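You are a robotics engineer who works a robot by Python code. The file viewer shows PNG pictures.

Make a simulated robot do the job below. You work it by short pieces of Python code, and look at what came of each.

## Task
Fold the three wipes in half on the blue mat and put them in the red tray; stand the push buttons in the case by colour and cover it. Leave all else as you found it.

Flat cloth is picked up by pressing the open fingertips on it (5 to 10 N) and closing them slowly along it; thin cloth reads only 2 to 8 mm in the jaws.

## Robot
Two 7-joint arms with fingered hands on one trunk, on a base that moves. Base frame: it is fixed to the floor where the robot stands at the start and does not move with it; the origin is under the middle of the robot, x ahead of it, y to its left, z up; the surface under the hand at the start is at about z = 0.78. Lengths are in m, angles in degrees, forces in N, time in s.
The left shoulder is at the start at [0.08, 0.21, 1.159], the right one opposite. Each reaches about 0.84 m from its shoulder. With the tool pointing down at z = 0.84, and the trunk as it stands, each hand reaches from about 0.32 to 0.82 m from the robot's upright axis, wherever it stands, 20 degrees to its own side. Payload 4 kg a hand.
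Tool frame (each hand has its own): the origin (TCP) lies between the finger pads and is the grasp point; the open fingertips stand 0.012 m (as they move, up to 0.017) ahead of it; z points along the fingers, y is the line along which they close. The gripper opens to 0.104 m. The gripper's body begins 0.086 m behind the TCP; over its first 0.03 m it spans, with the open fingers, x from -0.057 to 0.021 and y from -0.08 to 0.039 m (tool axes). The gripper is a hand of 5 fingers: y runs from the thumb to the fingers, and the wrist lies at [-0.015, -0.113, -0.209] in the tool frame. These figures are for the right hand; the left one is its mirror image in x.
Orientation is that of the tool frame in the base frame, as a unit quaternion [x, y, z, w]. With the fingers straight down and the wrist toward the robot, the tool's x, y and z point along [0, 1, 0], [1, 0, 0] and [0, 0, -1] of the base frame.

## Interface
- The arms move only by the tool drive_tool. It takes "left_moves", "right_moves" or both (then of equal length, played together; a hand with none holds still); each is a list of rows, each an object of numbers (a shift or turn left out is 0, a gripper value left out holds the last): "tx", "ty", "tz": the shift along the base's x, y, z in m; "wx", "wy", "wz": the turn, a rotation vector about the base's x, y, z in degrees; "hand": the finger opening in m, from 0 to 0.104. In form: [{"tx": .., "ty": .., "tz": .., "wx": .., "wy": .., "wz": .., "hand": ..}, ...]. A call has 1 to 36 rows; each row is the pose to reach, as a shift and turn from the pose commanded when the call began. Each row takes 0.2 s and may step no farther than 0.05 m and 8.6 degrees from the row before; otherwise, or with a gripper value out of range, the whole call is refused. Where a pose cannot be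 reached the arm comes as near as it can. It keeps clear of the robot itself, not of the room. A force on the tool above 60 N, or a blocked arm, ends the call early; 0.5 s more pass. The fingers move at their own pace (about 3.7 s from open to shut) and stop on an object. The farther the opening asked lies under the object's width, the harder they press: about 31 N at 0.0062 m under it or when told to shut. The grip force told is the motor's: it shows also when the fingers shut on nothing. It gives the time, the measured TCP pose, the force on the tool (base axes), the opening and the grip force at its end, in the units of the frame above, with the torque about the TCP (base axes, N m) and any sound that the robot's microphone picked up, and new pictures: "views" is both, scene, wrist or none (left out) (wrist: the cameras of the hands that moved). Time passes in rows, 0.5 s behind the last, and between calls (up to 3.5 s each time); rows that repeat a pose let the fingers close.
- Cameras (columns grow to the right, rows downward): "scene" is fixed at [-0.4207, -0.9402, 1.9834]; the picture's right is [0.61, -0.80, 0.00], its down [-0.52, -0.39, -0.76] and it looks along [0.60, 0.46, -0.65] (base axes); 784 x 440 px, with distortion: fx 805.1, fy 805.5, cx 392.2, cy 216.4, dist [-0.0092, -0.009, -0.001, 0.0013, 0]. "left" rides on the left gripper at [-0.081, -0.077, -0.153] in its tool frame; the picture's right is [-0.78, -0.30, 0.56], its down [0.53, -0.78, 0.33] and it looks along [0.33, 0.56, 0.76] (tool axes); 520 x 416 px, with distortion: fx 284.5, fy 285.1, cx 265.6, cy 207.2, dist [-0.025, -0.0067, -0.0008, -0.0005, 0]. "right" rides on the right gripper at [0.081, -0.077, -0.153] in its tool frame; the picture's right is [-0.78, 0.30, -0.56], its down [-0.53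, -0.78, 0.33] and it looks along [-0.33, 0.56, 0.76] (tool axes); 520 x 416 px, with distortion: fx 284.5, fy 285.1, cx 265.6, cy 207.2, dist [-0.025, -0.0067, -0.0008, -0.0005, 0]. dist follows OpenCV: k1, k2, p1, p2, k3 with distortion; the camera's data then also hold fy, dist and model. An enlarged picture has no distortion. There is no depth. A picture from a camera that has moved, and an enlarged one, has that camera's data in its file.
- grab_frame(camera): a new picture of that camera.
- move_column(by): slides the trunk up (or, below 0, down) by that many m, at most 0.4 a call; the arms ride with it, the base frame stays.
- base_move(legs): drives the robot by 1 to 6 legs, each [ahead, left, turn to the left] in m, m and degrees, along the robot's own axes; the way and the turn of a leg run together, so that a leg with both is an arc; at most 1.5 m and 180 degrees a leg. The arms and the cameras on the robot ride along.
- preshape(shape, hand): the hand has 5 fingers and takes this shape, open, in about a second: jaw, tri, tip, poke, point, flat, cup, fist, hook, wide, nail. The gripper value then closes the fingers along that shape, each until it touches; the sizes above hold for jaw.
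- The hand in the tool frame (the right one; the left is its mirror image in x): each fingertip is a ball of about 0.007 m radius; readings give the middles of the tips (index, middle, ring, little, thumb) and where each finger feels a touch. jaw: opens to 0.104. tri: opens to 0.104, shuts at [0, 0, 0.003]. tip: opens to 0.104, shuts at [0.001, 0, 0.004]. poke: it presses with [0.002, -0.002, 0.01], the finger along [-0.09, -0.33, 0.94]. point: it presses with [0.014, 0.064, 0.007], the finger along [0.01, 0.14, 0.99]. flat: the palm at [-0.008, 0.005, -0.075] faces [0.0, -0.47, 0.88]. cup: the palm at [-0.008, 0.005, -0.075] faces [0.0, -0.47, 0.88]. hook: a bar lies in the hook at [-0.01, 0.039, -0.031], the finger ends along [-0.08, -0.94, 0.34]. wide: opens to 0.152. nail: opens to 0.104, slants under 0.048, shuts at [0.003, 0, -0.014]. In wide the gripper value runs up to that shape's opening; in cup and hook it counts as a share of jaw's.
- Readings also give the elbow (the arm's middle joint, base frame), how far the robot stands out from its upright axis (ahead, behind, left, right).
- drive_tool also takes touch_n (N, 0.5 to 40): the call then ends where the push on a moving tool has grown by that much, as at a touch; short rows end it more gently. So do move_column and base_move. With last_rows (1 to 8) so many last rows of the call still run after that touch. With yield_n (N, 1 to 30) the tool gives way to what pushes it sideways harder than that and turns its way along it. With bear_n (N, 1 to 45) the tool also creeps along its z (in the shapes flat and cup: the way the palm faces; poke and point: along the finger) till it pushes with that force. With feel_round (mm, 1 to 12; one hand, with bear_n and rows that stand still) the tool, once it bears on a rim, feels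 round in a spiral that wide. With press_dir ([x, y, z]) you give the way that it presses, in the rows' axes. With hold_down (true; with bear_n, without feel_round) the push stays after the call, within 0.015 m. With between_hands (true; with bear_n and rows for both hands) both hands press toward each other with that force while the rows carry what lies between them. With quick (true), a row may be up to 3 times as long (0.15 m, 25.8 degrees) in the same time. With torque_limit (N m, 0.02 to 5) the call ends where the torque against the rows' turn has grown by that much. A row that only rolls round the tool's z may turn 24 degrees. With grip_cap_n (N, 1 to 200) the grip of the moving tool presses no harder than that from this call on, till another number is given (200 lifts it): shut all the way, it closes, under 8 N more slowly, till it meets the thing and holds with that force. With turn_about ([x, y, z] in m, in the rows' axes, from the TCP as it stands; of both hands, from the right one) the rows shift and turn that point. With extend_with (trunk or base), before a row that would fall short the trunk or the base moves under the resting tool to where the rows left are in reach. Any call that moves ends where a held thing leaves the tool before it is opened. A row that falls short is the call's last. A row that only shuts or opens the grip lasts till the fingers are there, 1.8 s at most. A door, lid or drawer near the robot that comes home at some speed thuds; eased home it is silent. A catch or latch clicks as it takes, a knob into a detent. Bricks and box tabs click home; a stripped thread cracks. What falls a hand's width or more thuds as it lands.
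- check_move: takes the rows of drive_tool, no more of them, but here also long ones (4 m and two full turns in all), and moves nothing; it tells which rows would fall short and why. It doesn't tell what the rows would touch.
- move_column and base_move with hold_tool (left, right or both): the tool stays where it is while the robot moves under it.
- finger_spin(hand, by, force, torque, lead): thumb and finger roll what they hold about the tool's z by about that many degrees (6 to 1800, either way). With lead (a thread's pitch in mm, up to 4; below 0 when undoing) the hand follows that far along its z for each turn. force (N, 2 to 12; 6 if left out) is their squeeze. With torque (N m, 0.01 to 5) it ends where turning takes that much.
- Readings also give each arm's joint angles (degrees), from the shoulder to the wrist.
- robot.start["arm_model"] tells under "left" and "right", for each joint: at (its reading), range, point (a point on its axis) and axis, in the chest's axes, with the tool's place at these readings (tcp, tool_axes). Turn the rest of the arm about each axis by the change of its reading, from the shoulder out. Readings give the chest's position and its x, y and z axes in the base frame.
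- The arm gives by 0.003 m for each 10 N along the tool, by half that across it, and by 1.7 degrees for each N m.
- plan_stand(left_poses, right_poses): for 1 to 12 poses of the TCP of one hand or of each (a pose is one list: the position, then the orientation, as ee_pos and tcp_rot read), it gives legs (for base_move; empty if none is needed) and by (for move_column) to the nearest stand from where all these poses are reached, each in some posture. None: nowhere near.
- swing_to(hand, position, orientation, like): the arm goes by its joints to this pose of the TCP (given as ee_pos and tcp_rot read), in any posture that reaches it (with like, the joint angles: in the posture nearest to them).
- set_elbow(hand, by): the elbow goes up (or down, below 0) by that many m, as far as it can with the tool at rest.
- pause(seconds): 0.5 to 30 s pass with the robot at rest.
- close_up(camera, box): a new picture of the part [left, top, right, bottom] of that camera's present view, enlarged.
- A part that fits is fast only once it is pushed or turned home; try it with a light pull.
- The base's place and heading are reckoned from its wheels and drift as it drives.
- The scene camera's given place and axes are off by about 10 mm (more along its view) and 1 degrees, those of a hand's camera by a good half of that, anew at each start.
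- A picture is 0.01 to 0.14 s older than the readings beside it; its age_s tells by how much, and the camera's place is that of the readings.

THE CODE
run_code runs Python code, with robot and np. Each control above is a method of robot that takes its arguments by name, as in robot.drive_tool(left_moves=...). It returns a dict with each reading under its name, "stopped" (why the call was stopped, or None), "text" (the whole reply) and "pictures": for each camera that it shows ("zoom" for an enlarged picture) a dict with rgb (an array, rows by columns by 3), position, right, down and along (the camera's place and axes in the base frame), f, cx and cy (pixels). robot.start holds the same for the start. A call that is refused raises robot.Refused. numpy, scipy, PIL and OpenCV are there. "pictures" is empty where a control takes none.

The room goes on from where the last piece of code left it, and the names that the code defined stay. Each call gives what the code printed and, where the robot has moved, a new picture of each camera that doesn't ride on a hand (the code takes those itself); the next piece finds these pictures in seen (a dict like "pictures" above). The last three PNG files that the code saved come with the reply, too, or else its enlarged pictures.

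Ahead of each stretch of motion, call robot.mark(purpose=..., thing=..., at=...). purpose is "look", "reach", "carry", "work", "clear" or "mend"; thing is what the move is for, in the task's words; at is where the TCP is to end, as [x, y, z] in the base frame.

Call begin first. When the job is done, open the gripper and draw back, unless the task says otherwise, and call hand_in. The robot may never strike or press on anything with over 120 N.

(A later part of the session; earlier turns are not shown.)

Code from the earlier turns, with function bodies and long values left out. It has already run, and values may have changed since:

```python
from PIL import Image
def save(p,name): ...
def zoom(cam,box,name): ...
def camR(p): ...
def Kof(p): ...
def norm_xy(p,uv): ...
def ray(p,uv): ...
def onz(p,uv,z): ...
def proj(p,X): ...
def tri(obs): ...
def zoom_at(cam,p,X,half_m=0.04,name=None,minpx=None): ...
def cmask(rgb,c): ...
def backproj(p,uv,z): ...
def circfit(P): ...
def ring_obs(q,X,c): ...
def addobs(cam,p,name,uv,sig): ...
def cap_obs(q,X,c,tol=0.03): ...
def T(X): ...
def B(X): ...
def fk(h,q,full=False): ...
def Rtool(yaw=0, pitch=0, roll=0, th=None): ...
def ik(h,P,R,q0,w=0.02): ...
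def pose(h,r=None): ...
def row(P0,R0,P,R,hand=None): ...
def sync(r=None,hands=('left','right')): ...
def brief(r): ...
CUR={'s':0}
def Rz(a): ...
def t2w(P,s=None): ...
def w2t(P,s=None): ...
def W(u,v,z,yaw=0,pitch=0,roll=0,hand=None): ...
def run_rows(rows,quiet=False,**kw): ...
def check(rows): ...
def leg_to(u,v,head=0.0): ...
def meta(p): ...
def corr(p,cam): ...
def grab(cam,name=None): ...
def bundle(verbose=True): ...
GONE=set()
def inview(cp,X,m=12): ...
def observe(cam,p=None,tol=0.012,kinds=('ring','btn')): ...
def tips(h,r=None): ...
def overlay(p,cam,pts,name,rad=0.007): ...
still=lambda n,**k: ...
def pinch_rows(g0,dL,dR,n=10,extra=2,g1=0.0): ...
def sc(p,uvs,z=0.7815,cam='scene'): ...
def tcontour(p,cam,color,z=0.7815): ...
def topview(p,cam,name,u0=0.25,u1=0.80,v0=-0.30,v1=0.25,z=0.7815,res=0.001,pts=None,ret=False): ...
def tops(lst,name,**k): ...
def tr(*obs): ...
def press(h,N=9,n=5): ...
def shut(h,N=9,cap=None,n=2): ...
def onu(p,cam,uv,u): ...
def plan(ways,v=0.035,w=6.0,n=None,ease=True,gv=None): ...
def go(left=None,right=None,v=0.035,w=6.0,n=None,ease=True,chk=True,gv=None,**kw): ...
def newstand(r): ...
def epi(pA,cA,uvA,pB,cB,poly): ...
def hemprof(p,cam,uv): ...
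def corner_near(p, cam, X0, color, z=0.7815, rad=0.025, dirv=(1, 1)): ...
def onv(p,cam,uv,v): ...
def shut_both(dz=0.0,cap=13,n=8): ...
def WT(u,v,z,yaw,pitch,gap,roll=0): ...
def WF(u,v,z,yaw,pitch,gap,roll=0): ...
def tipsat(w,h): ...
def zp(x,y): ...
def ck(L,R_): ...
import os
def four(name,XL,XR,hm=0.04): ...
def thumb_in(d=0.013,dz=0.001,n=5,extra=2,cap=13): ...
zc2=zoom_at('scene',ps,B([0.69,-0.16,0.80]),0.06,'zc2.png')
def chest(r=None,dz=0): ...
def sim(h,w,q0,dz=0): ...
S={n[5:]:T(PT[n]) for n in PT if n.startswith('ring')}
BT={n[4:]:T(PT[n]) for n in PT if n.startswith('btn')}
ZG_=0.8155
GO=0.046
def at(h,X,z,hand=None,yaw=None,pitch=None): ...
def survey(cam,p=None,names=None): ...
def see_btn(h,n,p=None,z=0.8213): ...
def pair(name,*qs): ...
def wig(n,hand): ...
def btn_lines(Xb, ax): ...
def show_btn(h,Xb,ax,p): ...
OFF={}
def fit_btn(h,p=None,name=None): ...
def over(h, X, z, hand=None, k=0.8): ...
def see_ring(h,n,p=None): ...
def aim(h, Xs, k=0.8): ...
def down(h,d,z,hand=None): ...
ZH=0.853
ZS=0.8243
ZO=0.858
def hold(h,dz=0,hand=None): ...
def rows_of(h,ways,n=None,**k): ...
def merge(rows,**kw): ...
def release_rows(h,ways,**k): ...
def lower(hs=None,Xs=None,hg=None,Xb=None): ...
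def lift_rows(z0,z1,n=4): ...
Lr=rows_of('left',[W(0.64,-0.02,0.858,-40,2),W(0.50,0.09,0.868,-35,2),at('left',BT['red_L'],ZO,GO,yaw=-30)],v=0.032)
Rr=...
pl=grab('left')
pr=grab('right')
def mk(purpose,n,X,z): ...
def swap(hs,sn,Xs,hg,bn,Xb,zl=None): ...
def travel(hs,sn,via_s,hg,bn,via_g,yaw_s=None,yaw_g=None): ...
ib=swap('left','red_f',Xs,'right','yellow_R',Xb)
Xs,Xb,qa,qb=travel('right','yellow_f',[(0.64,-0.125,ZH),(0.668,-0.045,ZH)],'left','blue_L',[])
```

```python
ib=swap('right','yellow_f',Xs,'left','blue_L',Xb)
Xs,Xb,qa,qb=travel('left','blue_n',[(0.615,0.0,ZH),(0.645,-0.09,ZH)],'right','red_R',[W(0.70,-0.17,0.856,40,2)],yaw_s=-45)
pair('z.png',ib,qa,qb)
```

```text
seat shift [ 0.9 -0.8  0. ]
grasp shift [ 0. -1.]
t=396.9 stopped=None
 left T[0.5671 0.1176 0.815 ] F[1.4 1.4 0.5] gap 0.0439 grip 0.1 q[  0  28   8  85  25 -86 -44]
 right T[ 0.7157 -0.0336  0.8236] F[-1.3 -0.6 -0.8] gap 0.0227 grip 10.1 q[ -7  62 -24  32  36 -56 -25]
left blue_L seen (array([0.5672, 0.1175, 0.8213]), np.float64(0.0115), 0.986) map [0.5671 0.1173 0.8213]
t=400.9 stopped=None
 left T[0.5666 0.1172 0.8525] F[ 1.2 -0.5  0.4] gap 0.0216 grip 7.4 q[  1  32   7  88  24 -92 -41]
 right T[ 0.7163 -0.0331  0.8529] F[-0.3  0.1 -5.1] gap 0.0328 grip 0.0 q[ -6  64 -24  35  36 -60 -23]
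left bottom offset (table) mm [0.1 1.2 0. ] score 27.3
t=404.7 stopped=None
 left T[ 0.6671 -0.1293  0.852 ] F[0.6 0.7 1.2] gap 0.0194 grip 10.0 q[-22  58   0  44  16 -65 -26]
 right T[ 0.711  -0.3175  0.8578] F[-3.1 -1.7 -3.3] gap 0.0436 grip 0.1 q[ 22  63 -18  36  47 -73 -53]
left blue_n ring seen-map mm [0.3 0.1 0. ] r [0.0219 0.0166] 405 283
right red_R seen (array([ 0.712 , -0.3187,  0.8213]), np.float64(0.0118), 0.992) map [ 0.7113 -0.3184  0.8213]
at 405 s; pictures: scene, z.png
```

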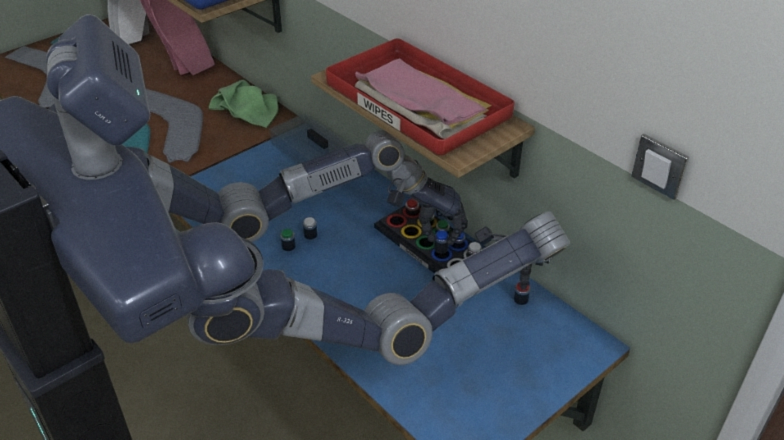

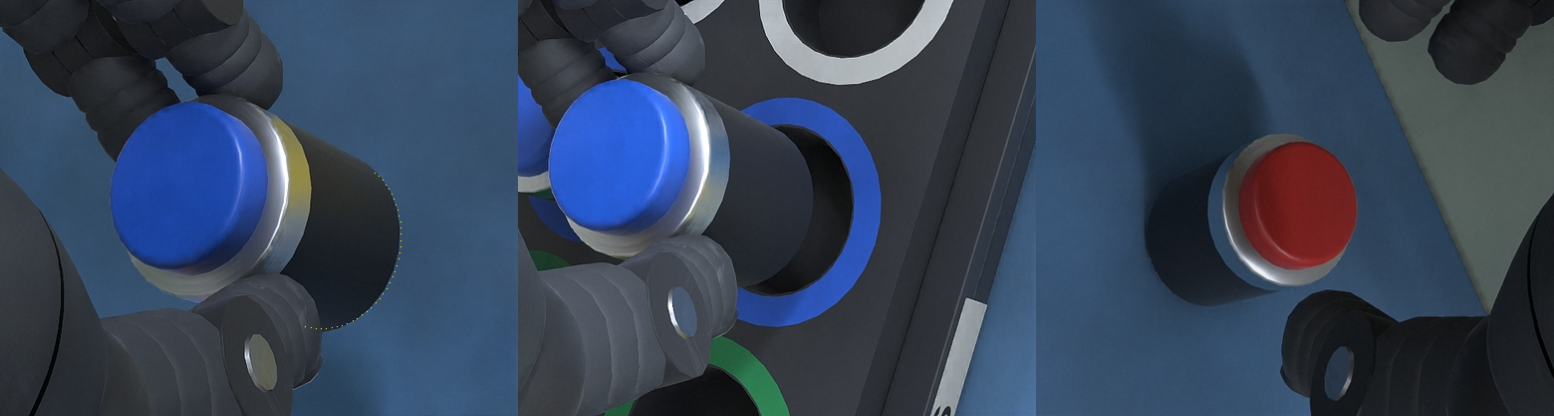

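```python
ib=swap('left','blue_n',Xs,'right','red_R',Xb)
Xs,Xb,qa,qb=travel('right','red_n',[(0.64,-0.235,ZH),(0.612,-0.13,ZH),(0.632,-0.035,ZH)],'left','green_L',[],yaw_s=45,yaw_g=-32)
pair('z.png',ib,qa,qb)
```

```text
seat shift [ 0.3 -1.4  0. ]
grasp shift [ 0.7 -1.4]
t=407.1 stopped=None
 left T[ 0.6679 -0.1311  0.8239] F[2.5 0.9 0.4] gap 0.0212 grip 9.8 q[-22  56   0  40  17 -61 -27]
 right T[ 0.7121 -0.3185  0.8155] F[-2.7 -1.3 -1.4] gap 0.0436 grip 0.1 q[ 21  62 -17  31  47 -68 -58]
right red_R seen (array([ 0.7118, -0.3186,  0.8213]), np.float64(0.0115), 0.992) map [ 0.7113 -0.3184  0.8213]
t=411.1 stopped=None
 left T[ 0.6676 -0.1315  0.8532] F[ 2.  -0.2 -0.3] gap 0.0349 grip 0.0 q[-22  58   0  43  16 -65 -25]
 right T[ 0.712  -0.3188  0.8529] F[-1.6 -1.5 -3.3] gap 0.0198 grip 10.1 q[ 22  63 -17  35  46 -73 -54]
right bottom offset (table) mm [ 0.8 -1.1  0. ] score 27.9
t=415.9 stopped=None
 left T[0.4478 0.1241 0.8571] F[ 0.9  0.7 -0.6] gap 0.0446 grip 0.1 q[ -2  11  10 118  23 -97 -32]
 right T[0.6655 0.0155 0.853 ] F[-1.7 -2.6 -2.9] gap 0.0198 grip 10.2 q[ -8  57 -27  48  34 -64 -18]
right red_n ring seen-map mm [ 0.8 -0.3  0. ] r [0.022  0.0165] 387 268
left green_L seen (array([0.4481, 0.1238, 0.8213]), np.float64(0.0118), 0.992) map [0.4479 0.1238 0.8213]
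at 416 s; pictures: scene, z.png
```

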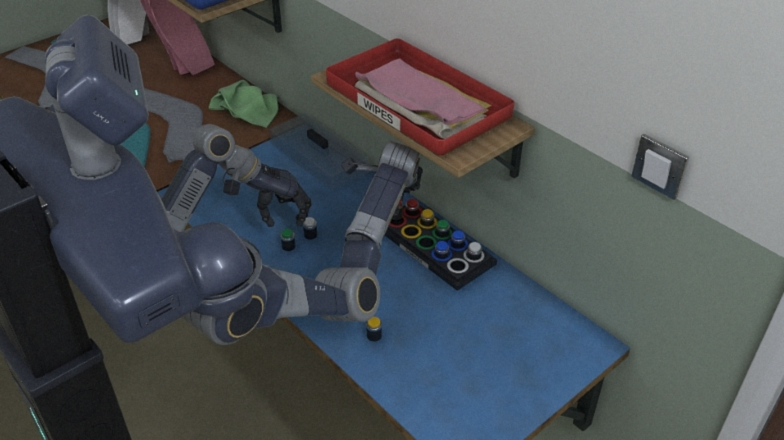

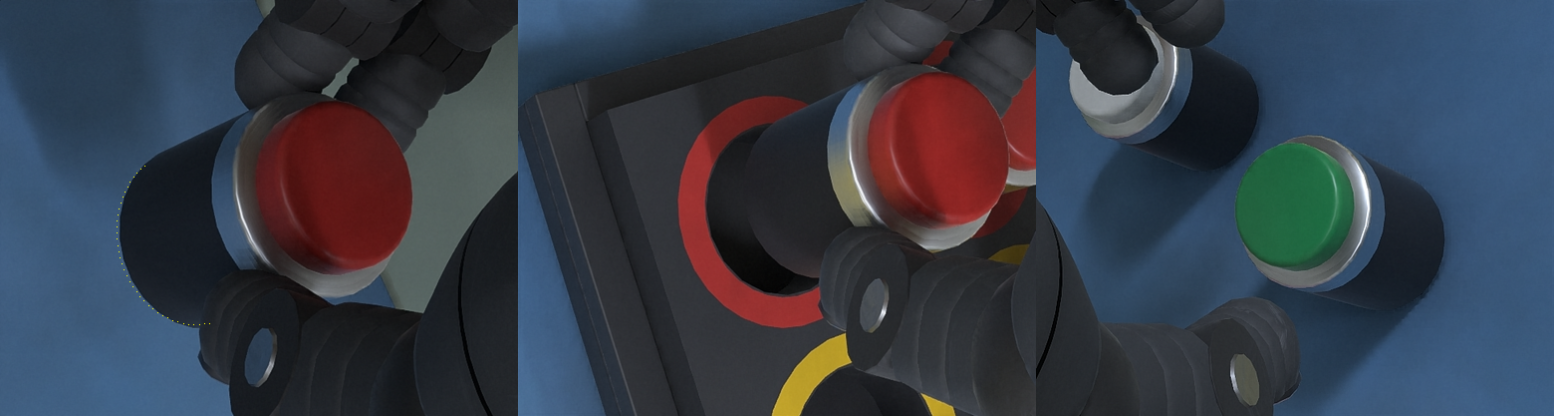

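```python
def travel(hs,sn,via_s,hg,bn,via_g,yaw_s=None,yaw_g=None,delay=0):
    mk('carry',sn,S[sn],ZS); rows={}
    def ov(X,z,yaw=None):
        P,R,g=at(hs,X,z,None,yaw); o=R@OFF[hs]; return (P-0.8*np.array([o[0],o[1],0]),R,g)
    rows[hs]=[dict(tx=0.0)]*delay+rows_of(hs,[ov(x,x[2],yaw_s) for x in via_s]+[ov(S[sn],ZH,yaw_s)],v=0.028)
    if hg: rows[hg]=rows_of(hg,via_g+([at(hg,BT[bn],ZO,GO,yaw=yaw_g)] if bn else []),v=0.032)
    if hg and len(rows[hg])>len(rows[hs]): rows[hs]=[dict(tx=0.0)]*(len(rows[hg])-len(rows[hs]))+rows[hs]
    r=merge(rows)
    if r['stopped']: raise RuntimeError(r['stopped'])
    qa,Xs=see_ring(hs,sn); qb,Xb=see_btn(hg,bn) if bn else (qa,None); return Xs,Xb,qa,qb
ib=swap('right','red_n',Xs,'left','green_L',Xb)
Xs,Xb,qa,qb=travel('left','green_n',[(0.475,0.06,ZH),(0.56,-0.03,ZH),(0.622,-0.074,ZH)],'right','yellow_M',[W(0.56,-0.10,0.858,40,2)],yaw_s=-45,yaw_g=35,delay=4)
pair('z.png',ib,qa,qb)
```

```text
seat shift [ 1.4 -1.2  0. ]
grasp shift [ 0.2 -0.4]
t=418.4 stopped=None
 left T[0.4481 0.1242 0.8145] F[ 1.8 -0.3  0.7] gap 0.0446 grip 0.1 q[ -2   5  10 114  24 -88 -35]
 right T[0.6678 0.0147 0.8239] F[-1.8 -2.2 -1.8] gap 0.0202 grip 10.0 q[ -9  56 -26  45  34 -60 -20]
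left green_L seen (array([0.4483, 0.1239, 0.8213]), np.float64(0.0115), 0.991) map [0.4479 0.1238 0.8213]
t=422.4 stopped=None
 left T[0.4476 0.1244 0.8523] F[ 2.   0.6 -0.1] gap 0.0223 grip 6.9 q[ -2  10  10 117  23 -96 -32]
 right T[0.6674 0.0144 0.8533] F[-1.1 -1.1 -2.3] gap 0.0317 grip 0.1 q[ -8  58 -28  48  35 -64 -18]
left bottom offset (table) mm [ 0.5 -0.1  0. ] score 29.0
t=427.2 stopped=None
 left T[ 0.6672 -0.0811  0.8513] F[-0.1  0.5 -0.5] gap 0.0227 grip 7.3 q[-18  54   1  50  18 -69 -30]
 right T[ 0.424  -0.1942  0.8575] F[-1.5 -0.9 -2.3] gap 0.0425 grip 0.1 q[ 28   8 -24 122  26 -96 -27]
left green_n ring seen-map mm [0.2 0.2 0. ] r [0.0219 0.0165] 391 281
right yellow_M seen (array([ 0.4243, -0.1954,  0.8213]), np.float64(0.0116), 0.982) map [ 0.4237 -0.1947  0.8213]
at 427 s; pictures: scene, z.png
```

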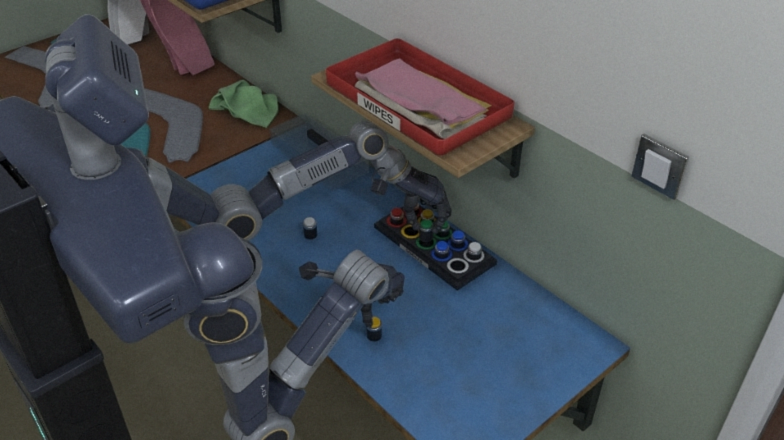

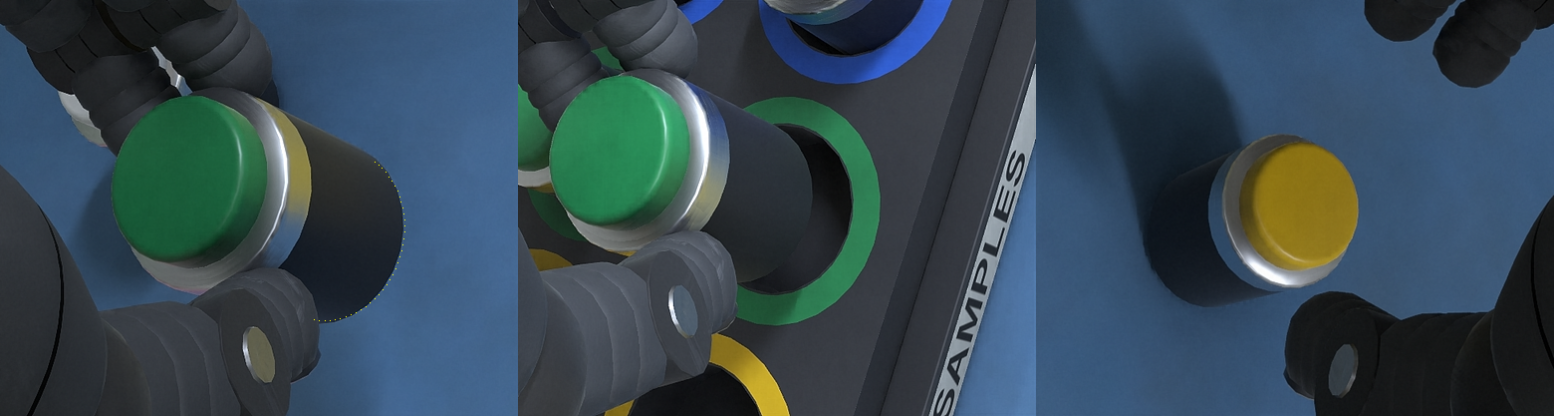

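```python
ib=swap('left','green_n',Xs,'right','yellow_M',Xb)
Xs,Xb,qa,qb=travel('right','yellow_n',[(0.53,-0.095,ZH),(0.618,-0.039,ZH)],'left','white_L',[],yaw_s=45,yaw_g=-38,delay=2)
pair('z.png',ib,qa,qb)
```

```text
seat shift [ 0.1 -0.6  0. ]
grasp shift [ 0.1 -1.3]
t=429.6 stopped=None
 left T[ 0.6676 -0.0816  0.8231] F[ 1.5  1.2 -0.7] gap 0.0220 grip 6.8 q[-18  53   1  47  18 -65 -32]
 right T[ 0.4237 -0.1956  0.8149] F[ 0.2 -0.1  0.6] gap 0.0428 grip 0.0 q[ 28   1 -23 118  24 -87 -34]
right yellow_M seen (array([ 0.4241, -0.1956,  0.8213]), np.float64(0.0111), 0.964) map [ 0.4237 -0.1947  0.8213]
t=433.3 stopped=None
 left T[ 0.6675 -0.0813  0.8524] F[ 0.5 -0.8 -1.3] gap 0.0331 grip 0.1 q[-18  54   1  50  18 -69 -30]
 right T[ 0.4243 -0.1954  0.8532] F[-1.3  0.1 -3.8] gap 0.0202 grip 9.7 q[ 28   7 -23 122  26 -95 -28]
right bottom offset (table) mm [ 1.2 -0.8  0. ] score 28.4
t=436.8 stopped=None
 left T[0.5066 0.124  0.8571] F[3.  0.1 1. ] gap 0.0436 grip 0.0 q[  0  22   9 103  25 -96 -39]
 right T[ 0.6661 -0.0324  0.8524] F[-2.5 -0.5 -2.3] gap 0.0209 grip 9.9 q[ -2  55 -27  53  36 -67 -22]
right yellow_n ring seen-map mm [ 0.7 -0.4  0. ] r [0.0219 0.0165] 357 246
left white_L seen (array([0.5048, 0.1226, 0.8213]), np.float64(0.0135), 0.925) map [0.5071 0.1222 0.8213]
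at 437 s; pictures: scene, z.png
```

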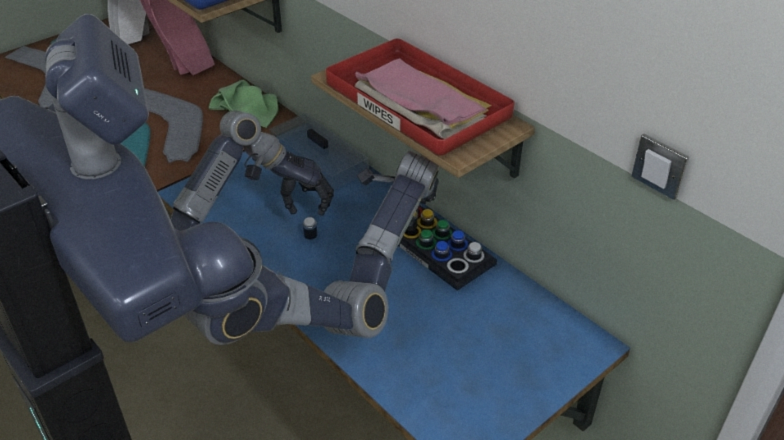

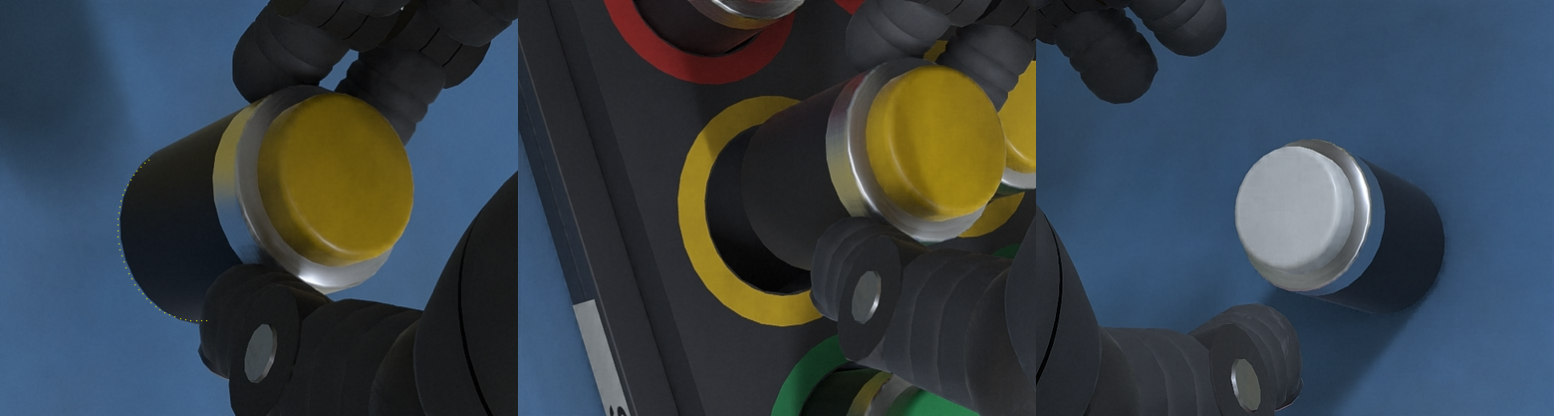

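```python
Xb=BT['white_L']+[0.0002,0.0002,0]
ib=swap('right','yellow_n',Xs,'left','white_L',Xb)
Xs,Xb,qa,qb=travel('left','white_n',[(0.57,0.0,ZH),(0.603,-0.115,ZH),(0.632,-0.168,ZH)],'right',None,[W(0.60,-0.12,0.858,42,2),W(0.53,-0.33,0.875,38,4)],yaw_s=-45,delay=3)
pair('z.png',ib,qa)
```

```text
seat shift [ 0.8 -1.6  0. ]
grasp shift [ 0.4 -1.7]
t=440.0 stopped=None
 left T[0.5077 0.1215 0.8148] F[ 1.9 -0.2  1. ] gap 0.0436 grip 0.1 q[  0  18   9 100  25 -89 -42]
 right T[ 0.6673 -0.0339  0.8239] F[-1.3 -2.4 -1.4] gap 0.0209 grip 9.8 q[ -2  53 -27  50  36 -63 -24]
left white_L seen (array([0.5054, 0.1214, 0.8213]), np.float64(0.0123), 0.944) map [0.5071 0.1222 0.8213]
t=444.1 stopped=None
 left T[0.5077 0.1214 0.8527] F[ 1.2 -1.1 -0.9] gap 0.0220 grip 9.9 q[  0  22   8 103  25 -95 -39]
 right T[ 0.6671 -0.0338  0.8529] F[-0.5 -0.5 -1.6] gap 0.0331 grip 0.1 q[ -2  55 -27  53  36 -67 -22]
left bottom offset (table) mm [-0.   1.2  0. ] score 27.6
t=448.2 stopped=None
 left T[ 0.6683 -0.1795  0.8527] F[1.  1.1 0.4] gap 0.0220 grip 9.9 q[-26  64  -2  33  15 -59 -21]
 right T[ 0.5299 -0.3294  0.8743] F[-1.3  0.7 -1.9] gap 0.0331 grip 0.1 q[ 39  33 -18  92  44 -96 -44]
left white_n ring seen-map mm [0.2 0.4 0. ] r [0.0219 0.0165] 413 283
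at 448 s; pictures: scene, z.png
```

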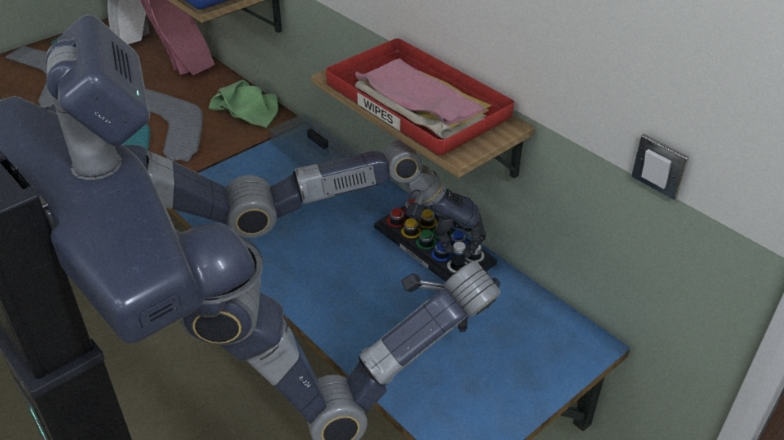

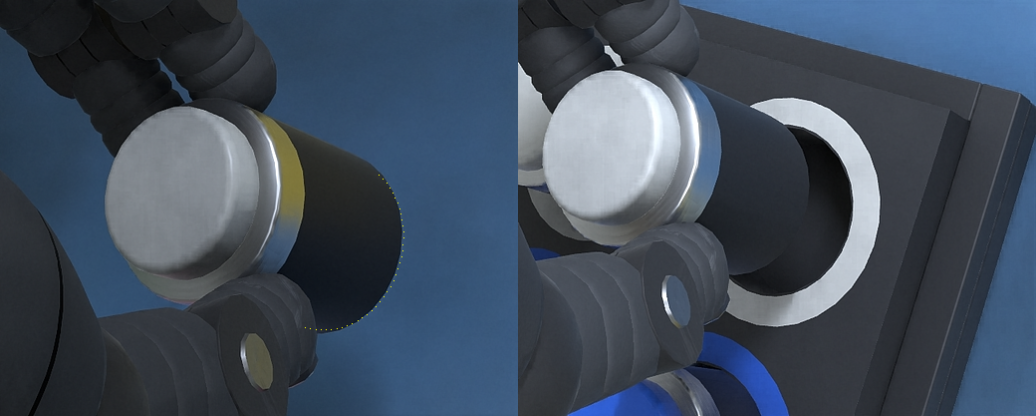

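```python
zcl=zoom_at('left',corr(grab('left'),'left'),B([0.645,-0.195,0.797]),0.035); 
swap('left','white_n',Xs,None,None,None)
pl=grab('left'); pr=grab('right','r.png'); ps=grab('scene')
zcv=zoom_at('scene',ps,B([0.697,0.345,0.81]),0.09,'zcv.png'); save(zcl,'zcl.png')
```

```text
seat shift [-0.   1.1  0. ]
t=450.5 stopped=None
 left T[ 0.6673 -0.1777  0.8238] F[1.  0.3 0.6] gap 0.0220 grip 9.9 q[-26  62  -2  31  16 -55 -23]
 right T[ 0.5301 -0.3295  0.8742] F[-1.4  0.8 -1.9] gap 0.0331 grip 0.0 q[ 39  33 -18  92  44 -96 -44]
t=452.9 stopped=None
 left T[ 0.6671 -0.1766  0.853 ] F[ 1.4  0.9 -0.6] gap 0.0356 grip 0.1 q[-26  63  -2  34  15 -60 -21]
 right T[ 0.5301 -0.3295  0.8743] F[-1.4  0.7 -1.9] gap 0.0331 grip 0.2 q[ 39  33 -18  92  44 -96 -44]
at 453 s; pictures: scene, r.png, zcv.png, zcl.png
```

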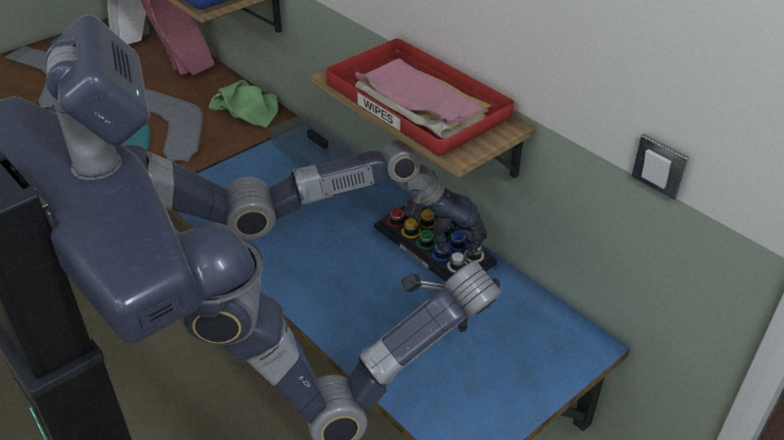

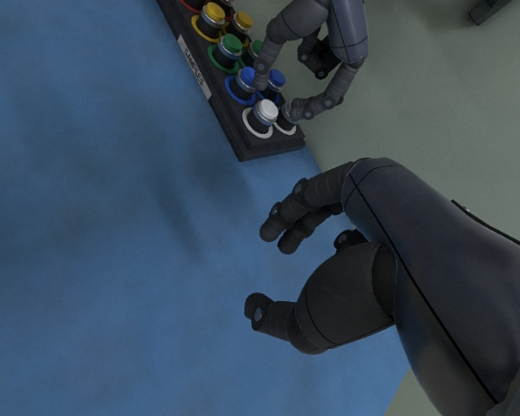

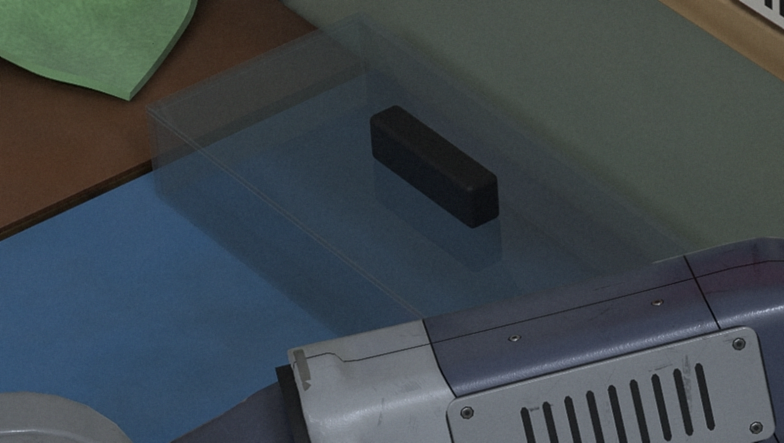

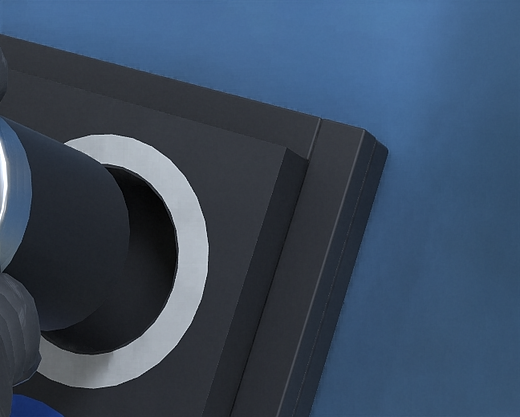

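```python
zcl['stand']=CUR['s']
c1=sc(zcl,[(287,147)],0.8046,'left')[0]; print('block corner',c1.round(4))
def zof(p,cam,uv,X):   # height at which the ray passes over X
    o,d=ray(corr(p,cam),uv); o=T(o); d=T(d); t=np.dot(X[:2]-o[:2],d[:2])/np.dot(d[:2],d[:2]); P=o+t*d; return P[2].round(4),np.linalg.norm(P[:2]-X[:2]).round(4)
zs_,e=zof(zcl,'left',(307,160),c1); print('step z',zs_,e)
c2=sc(zcl,[(364,128)],zs_,'left')[0]; print('outer',c2.round(4),zof(zcl,'left',(388,150),c2))
print('scene block',sc(zc2,[(423,353),(631,217)],0.8046).round(4),'outer',sc(zc2,[(421,399),(660,240)],zs_).round(4))
print('centre',np.mean([S[k] for k in S],0).round(4), 'dir',np.degrees(np.arctan2(*(S['red_n']+S['red_f']-S['white_n']-S['white_f'])[:2])).round(2))
cb=sc(zcv,[(157,193)],0.7803)[0]; print('cover fl bottom',cb.round(4),zof(zcv,'scene',(148,108),cb))
for z in(0.824,0.826): print(z,sc(zcv,[(148,108),(356,12),(425,320),(690,255),(375,157),(473,229),(499,214)],z).round(4).tolist())
hb=sc(zcv,[(473,229)],0.824)[0]; print(zof(zcv,'scene',(471,190),hb))
a=zcv['rgb'].astype(float); Image.fromarray(np.clip((a-40)*3.2,0,255).astype(np.uint8)).resize((1568,886)).save('zcv.png')
```

```text
block corner [ 0.6399 -0.2055  0.8046]
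step z 0.7953 0.0
outer [ 0.6322 -0.2134  0.7953] (np.float64(0.7812), np.float64(0.0004))
scene block [[ 0.6396 -0.2064  0.8046]
 [ 0.7431 -0.2066  0.8046]] outer [[ 0.6304 -0.2154  0.7953]
 [ 0.75   -0.2153  0.7953]]
centre [ 0.6915 -0.0818  0.8046] dir -0.21
cover fl bottom [0.6442 0.4726 0.7803] (np.float64(0.8241), np.float64(0.0004))
0.824 [[0.6446, 0.4726, 0.824], [0.7546, 0.4739, 0.824], [0.6425, 0.2766, 0.824], [0.7501, 0.2409, 0.824], [0.6952, 0.3806, 0.824], [0.6947, 0.3131, 0.824], [0.7092, 0.3144, 0.824]]
0.826 [[0.6431, 0.47, 0.826], [0.7529, 0.4714, 0.826], [0.6409, 0.2744, 0.826], [0.7484, 0.2387, 0.826], [0.6936, 0.3782, 0.826], [0.6931, 0.3108, 0.826], [0.7075, 0.3121, 0.826]]
(np.float64(0.8434), np.float64(0.0002))
at 453 s; pictures: zcv.png
```

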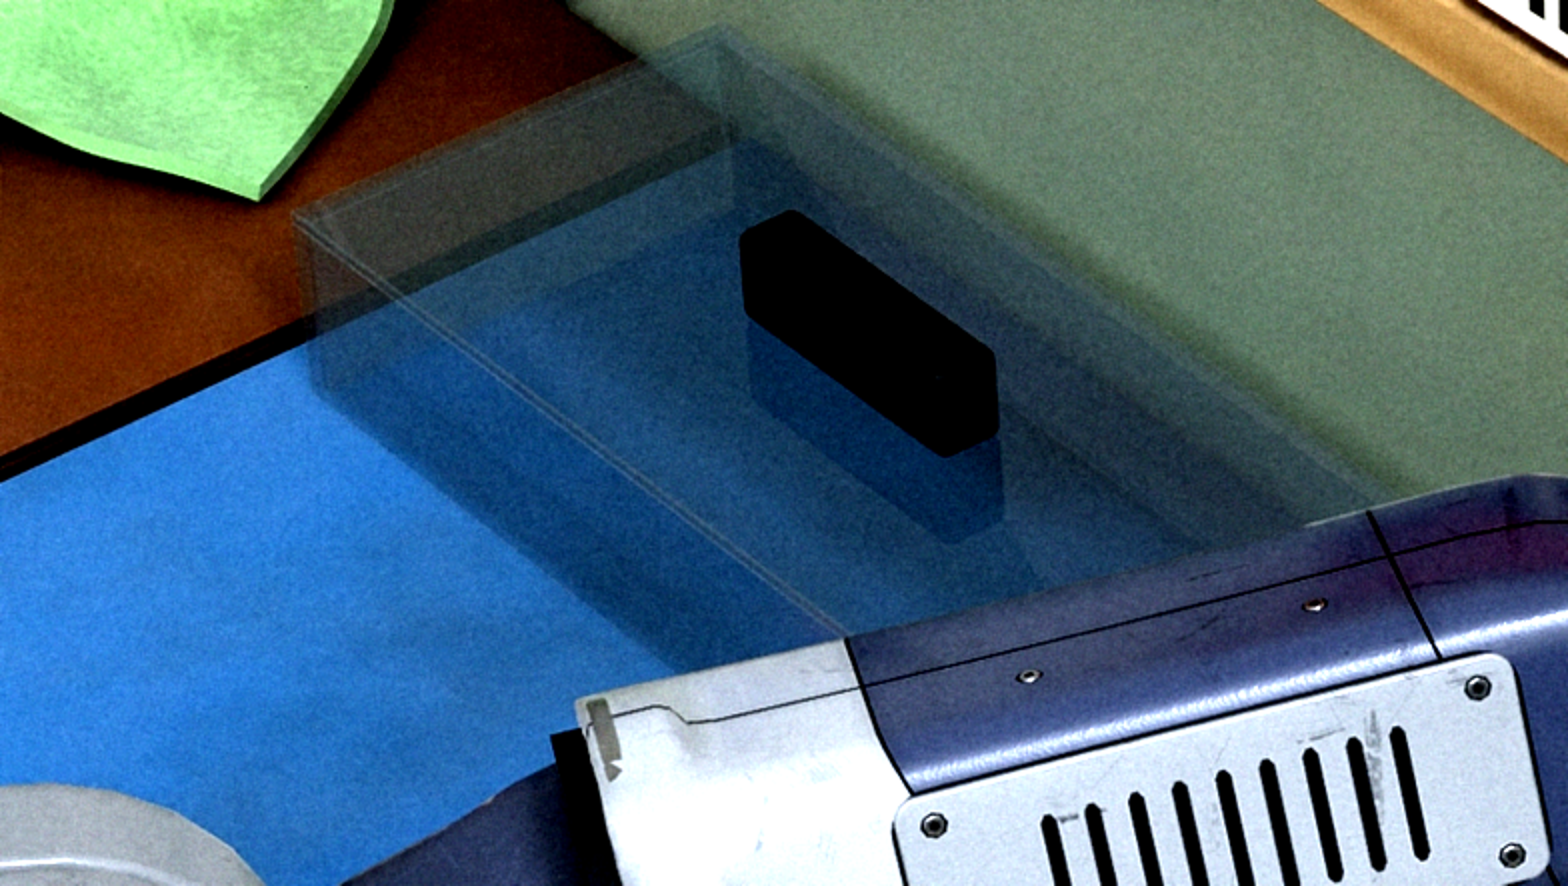

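```python
robot.mark(purpose='reach',thing='cover',at=list(map(float,B([0.699,0.345,0.8405]))))
r=go(left=[W(0.625,-0.11,0.857,-38,3),W(0.615,0.05,0.868,-22,5),W(0.655,0.23,0.885,-7,6),W(0.697,0.345,0.885,0,6,hand=0.04)],v=0.035)
pl=grab('left','l.png'); ps=grab('scene')
def boost(p,name,k=2,lo=None,gain=None):
    a=p['rgb'].astype(float); l,hh=np.percentile(a,[1,99]); l=l if lo is None else lo; g=gain or 255/(hh-l)
    im=Image.fromarray(np.clip((a-l)*g,0,255).astype(np.uint8)); im=im.resize((im.width*k,im.height*k),Image.LANCZOS)
    if name: im.save(name)
    return im
zh=zoom_at('left',corr(pl,'left'),B([0.70,0.345,0.834]),0.045); boost(zh,'zh.png')
zcv=zoom_at('scene',ps,B([0.697,0.33,0.81]),0.10); boost(zcv,'zcv.png',2,40,3.0);
```

```text
t=457.6 stopped=None
 left T[0.6974 0.3456 0.8838] F[ 1.4  0.2 -0.1] gap 0.0400 grip 0.1 q[ 16  54  14  56   8 -70 -29]
 right T[ 0.5297 -0.3289  0.8748] F[-1.3  0.4 -1.9] gap 0.0331 grip 0.0 q[ 39  33 -17  92  44 -96 -44]
at 458 s; pictures: scene, l.png, zh.png, zcv.png
```

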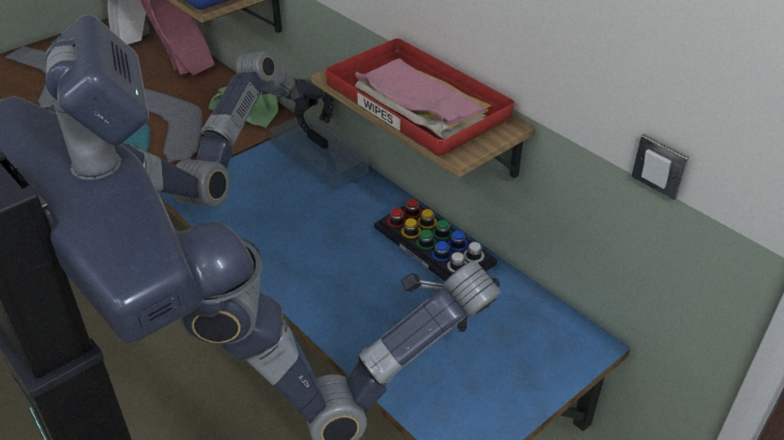

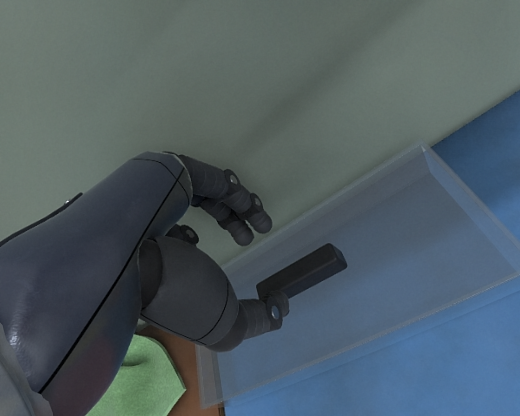

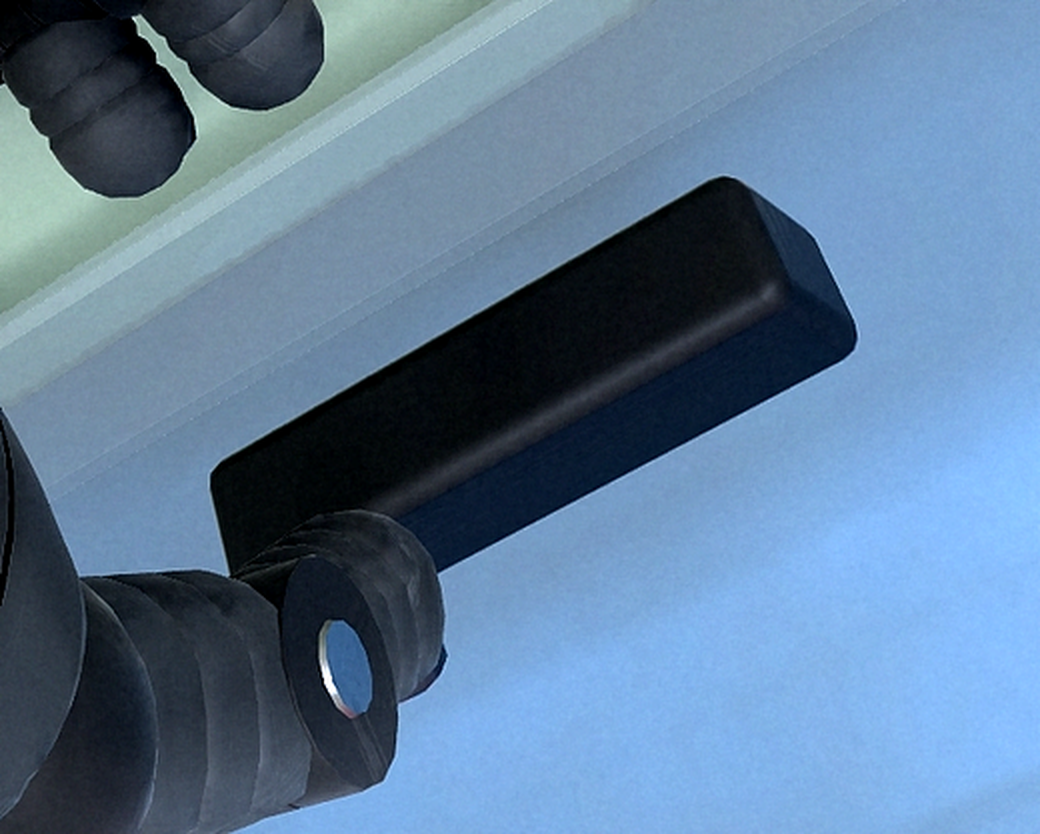

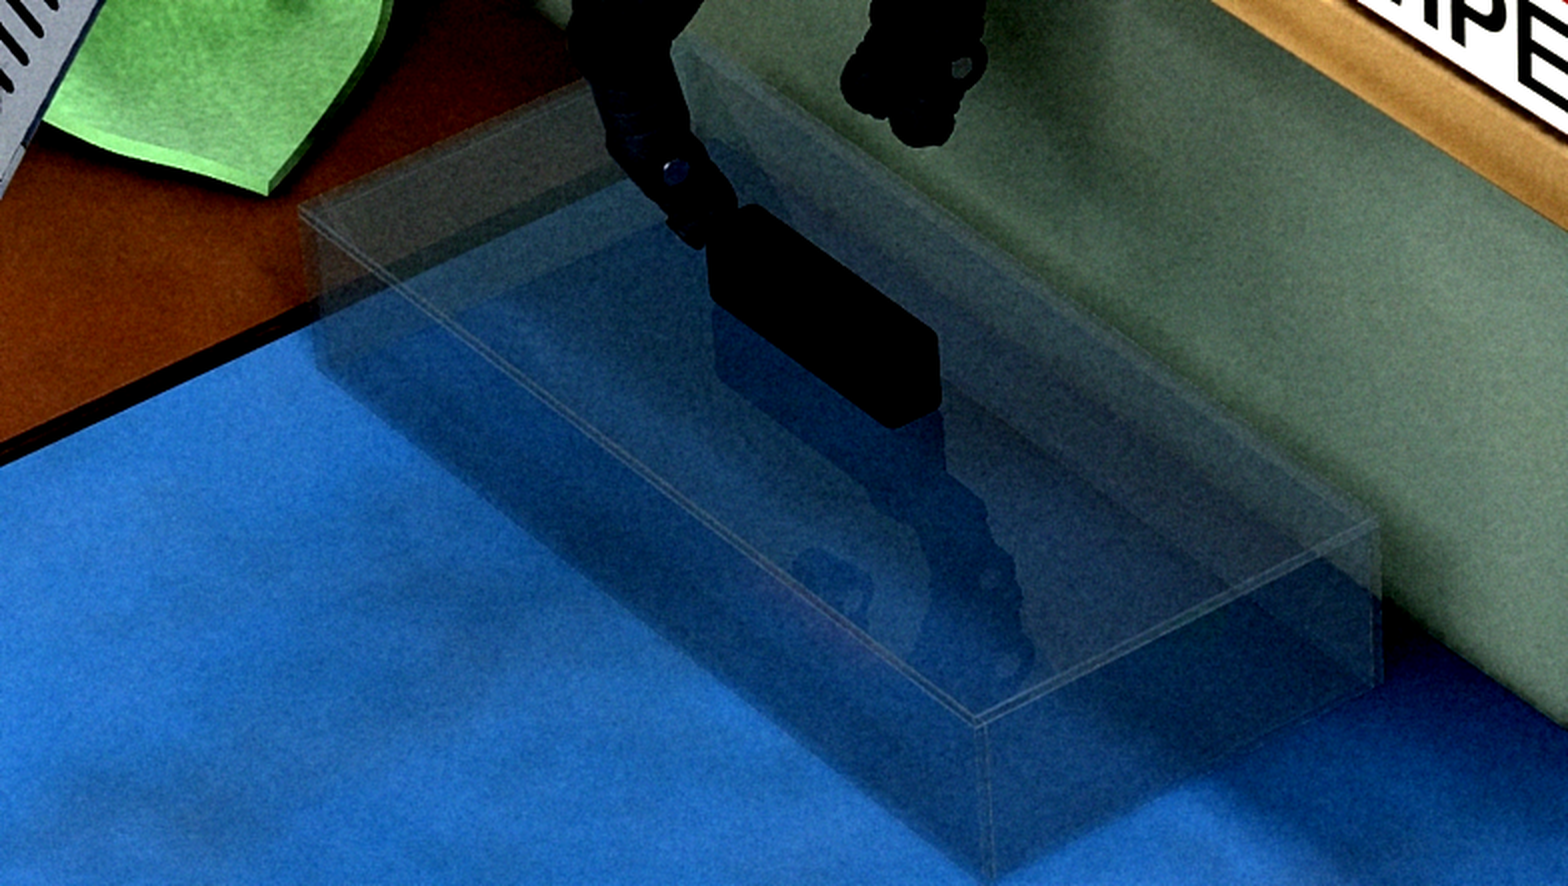

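```python
k1=zoom('left',[385,115,475,187],'k1.png'); k2=zoom('left',[175,344,265,416],'k2.png'); k3=zoom('left',[430,240,520,312],'k3.png')
ims=[boost(k,None,1) for k in(k1,k2,k3)]; Image.fromarray(np.hstack([np.array(i)[:416] for i in ims])).save('k.png')
for f in('k1.png','k2.png','k3.png'): os.remove(f)
print([k['rgb'].shape for k in(k1,k2,k3)])
h2=lambda *p:[(x/2-0.25,y/2-0.25) for x,y in p]
print('top',sc(zcv,h2((299,208),(979,724),(1380,518),(683,36)),0.825).round(4)); print('bottom',sc(zcv,h2((317,368),(988,884),(1383,684)),0.7803).round(4))
print(tr((zcv,'scene',h2((892,430))[0]),(zh,'left',h2((858,350))[0])),tr((zcv,'scene',h2((752,201))[0]),(zh,'left',h2((208,472))[0])),tr((zcv,'scene',h2((939,334))[0]),(zh,'left',h2((733,170))[0])))
```

```text
[(417, 520, 3), (417, 520, 3), (417, 520, 3)]
top [[0.6437 0.4723 0.825 ]
 [0.6418 0.2145 0.825 ]
 [0.7547 0.2148 0.825 ]
 [0.7538 0.4719 0.825 ]]
bottom [[0.6431 0.4717 0.7803]
 [0.6422 0.2152 0.7803]
 [0.7533 0.2133 0.7803]]
(array([0.6913, 0.3095, 0.8275]), [0.0003, 0.0003]) (array([0.7047, 0.3765, 0.8488]), [0.0001, 0.0001]) (array([0.7051, 0.3082, 0.8479]), [0.0002, 0.0002])
at 458 s; pictures: k.png
```

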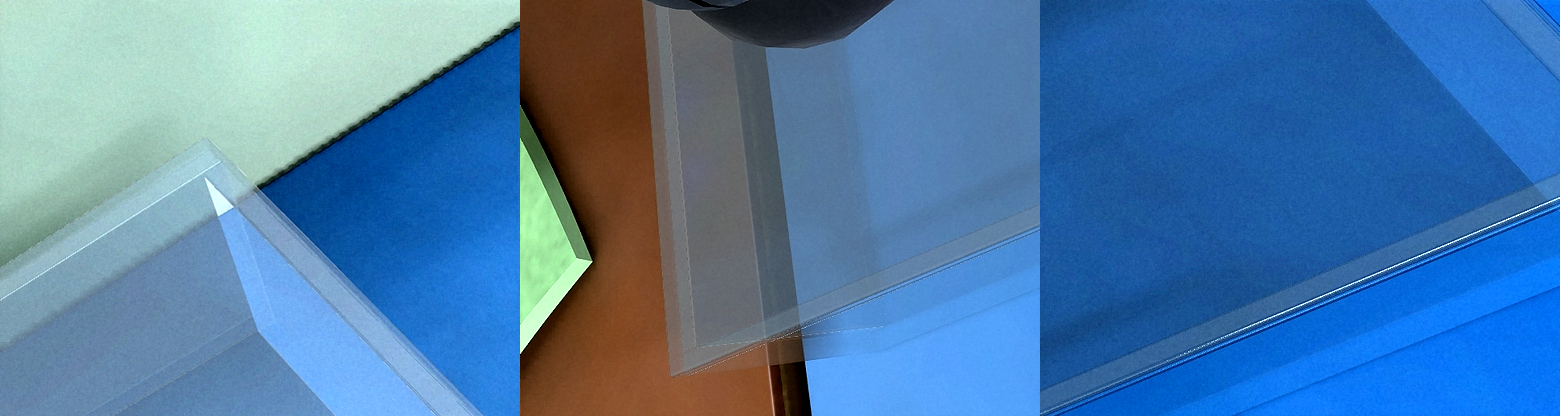

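```python
a,e=tr((zcv,'scene',h2((1380,518))[0]),(k1,'left',(207,137))); print('rear right top',a.round(4),e)
b,e=tr((zcv,'scene',h2((299,208))[0]),(k2,'left',(152,376))); print('front left top',b.round(4),e)
zt=(a[2]+b[2])/2
print('inner bottom rr',sc(k1,[(259,330),(274,322)],0.7803,'left').round(4))
print('front top edge',sc(k3,[(0,413),(520,204)],zt,'left').round(4),'front bottom edge',sc(k3,[(232,416),(520,293)],0.7803,'left').round(4))
print('rear top edge',sc(k1,[(0,263),(207,137),(475,416)],zt,'left').round(4),'left edge',sc(k2,[(122,0),(152,376)],zt,'left').round(4))
print('scene top',sc(zcv,h2((299,208),(979,724),(1380,518),(683,36)),zt).round(4))
```

```text
rear right top [0.754  0.2139 0.8259] [0.0001, 0.0001]
front left top [0.6427 0.4712 0.8264] [0.0004, 0.0004]
inner bottom rr [[0.7507 0.2167 0.7803]
 [0.7506 0.2144 0.7803]]
front top edge [[0.6415 0.2776 0.8262]
 [0.6406 0.2257 0.8262]] front bottom edge [[0.6393 0.2573 0.7803]
 [0.64   0.2235 0.7803]]
rear top edge [[0.755  0.2444 0.8262]
 [0.7539 0.2139 0.8262]
 [0.6995 0.215  0.8262]] left edge [[0.6958 0.4721 0.8262]
 [0.6427 0.472  0.8262]]
scene top [[0.6428 0.4708 0.8262]
 [0.6409 0.2132 0.8262]
 [0.7537 0.2136 0.8262]
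 [0.7528 0.4704 0.8262]]
at 458 s; pictures: none, as the robot has not moved
```

```python
CV=np.array([0.6978,0.3427]); ZC=0.8435
d=w2t(B([*CV,0]))-pose('left')[0]; print((d[:2]*1000).round(1))
r=go(left=down('left',d,ZC,0.034),v=0.009)
q=zoom_at('left',corr(grab('left'),'left'),B([0.698,0.3427,0.838]),0.045); boost(q,'zh.png',1)
print(np.array([T(x) for x in tips('left')])[[0,1,4]].round(4))
P0,R0=pose('left')
r=run_rows({'left':still(2,hand=0.0)},grip_cap_n=18); print(r['left_fingertips'])
robot.mark(purpose='carry',thing='cover',at=list(map(float,B([0.6915,-0.0818,0.859]))))
r=go(left=[hold('left',0.03)],v=0.009); print(r['left_fingertips'],r['left_torque'])
pl=grab('left','l.png'); ps=grab('scene')
zcv=zoom_at('scene',ps,B([0.697,0.33,0.835]),0.11); boost(zcv,'zcv.png',2,40,3.0);
```

```text
[-0.1 -2.9]
t=459.4 stopped=None
 left T[0.6974 0.3429 0.8429] F[ 2.4  0.4 -0.4] gap 0.0349 grip 0.1 q[ 16  51  14  53   9 -65 -30]
 right T[ 0.5297 -0.329   0.8749] F[-1.4  0.4 -1.8] gap 0.0331 grip 0.0 q[ 39  33 -17  92  44 -96 -44]
[[0.7218 0.3331 0.8412]
 [0.7217 0.3509 0.8423]
 [0.6725 0.3424 0.8372]]
t=461.3 stopped=None
 left T[0.6975 0.3432 0.8428] F[ 2.6 -0.1  0.2] gap 0.0086 grip 18.3 q[ 16  51  14  53   9 -65 -30]
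 right T[ 0.5298 -0.3289  0.8748] F[-1.4  0.4 -1.9] gap 0.0331 grip 0.1 q[ 39  33 -17  92  44 -96 -44]
[[-0.0087, 0.0118, 0.005], [0.0082, 0.012, 0.0047], [0.0253, -0.0071, -0.0627], [0.0356, -0.0081, -0.0687], [0.0005, -0.0122, 0.0024]]
t=462.9 stopped=None
 left T[0.6975 0.3428 0.8726] F[ 1.1 -0.7 -3.3] gap 0.0079 grip 17.7 q[ 16  53  14  56   8 -69 -29]
 right T[ 0.5298 -0.3288  0.8748] F[-1.4  0.4 -1.8] gap 0.0331 grip 0.0 q[ 39  33 -17  92  44 -96 -44]
[[-0.0097, 0.0101, 0.0042], [0.0082, 0.012, 0.0047], [0.0254, -0.0031, -0.066], [0.0366, -0.0049, -0.0712], [0.0, -0.0133, 0.0027]] [0.09, 0.2, -0.06]
at 463 s; pictures: scene, zh.png, l.png, zcv.png
```

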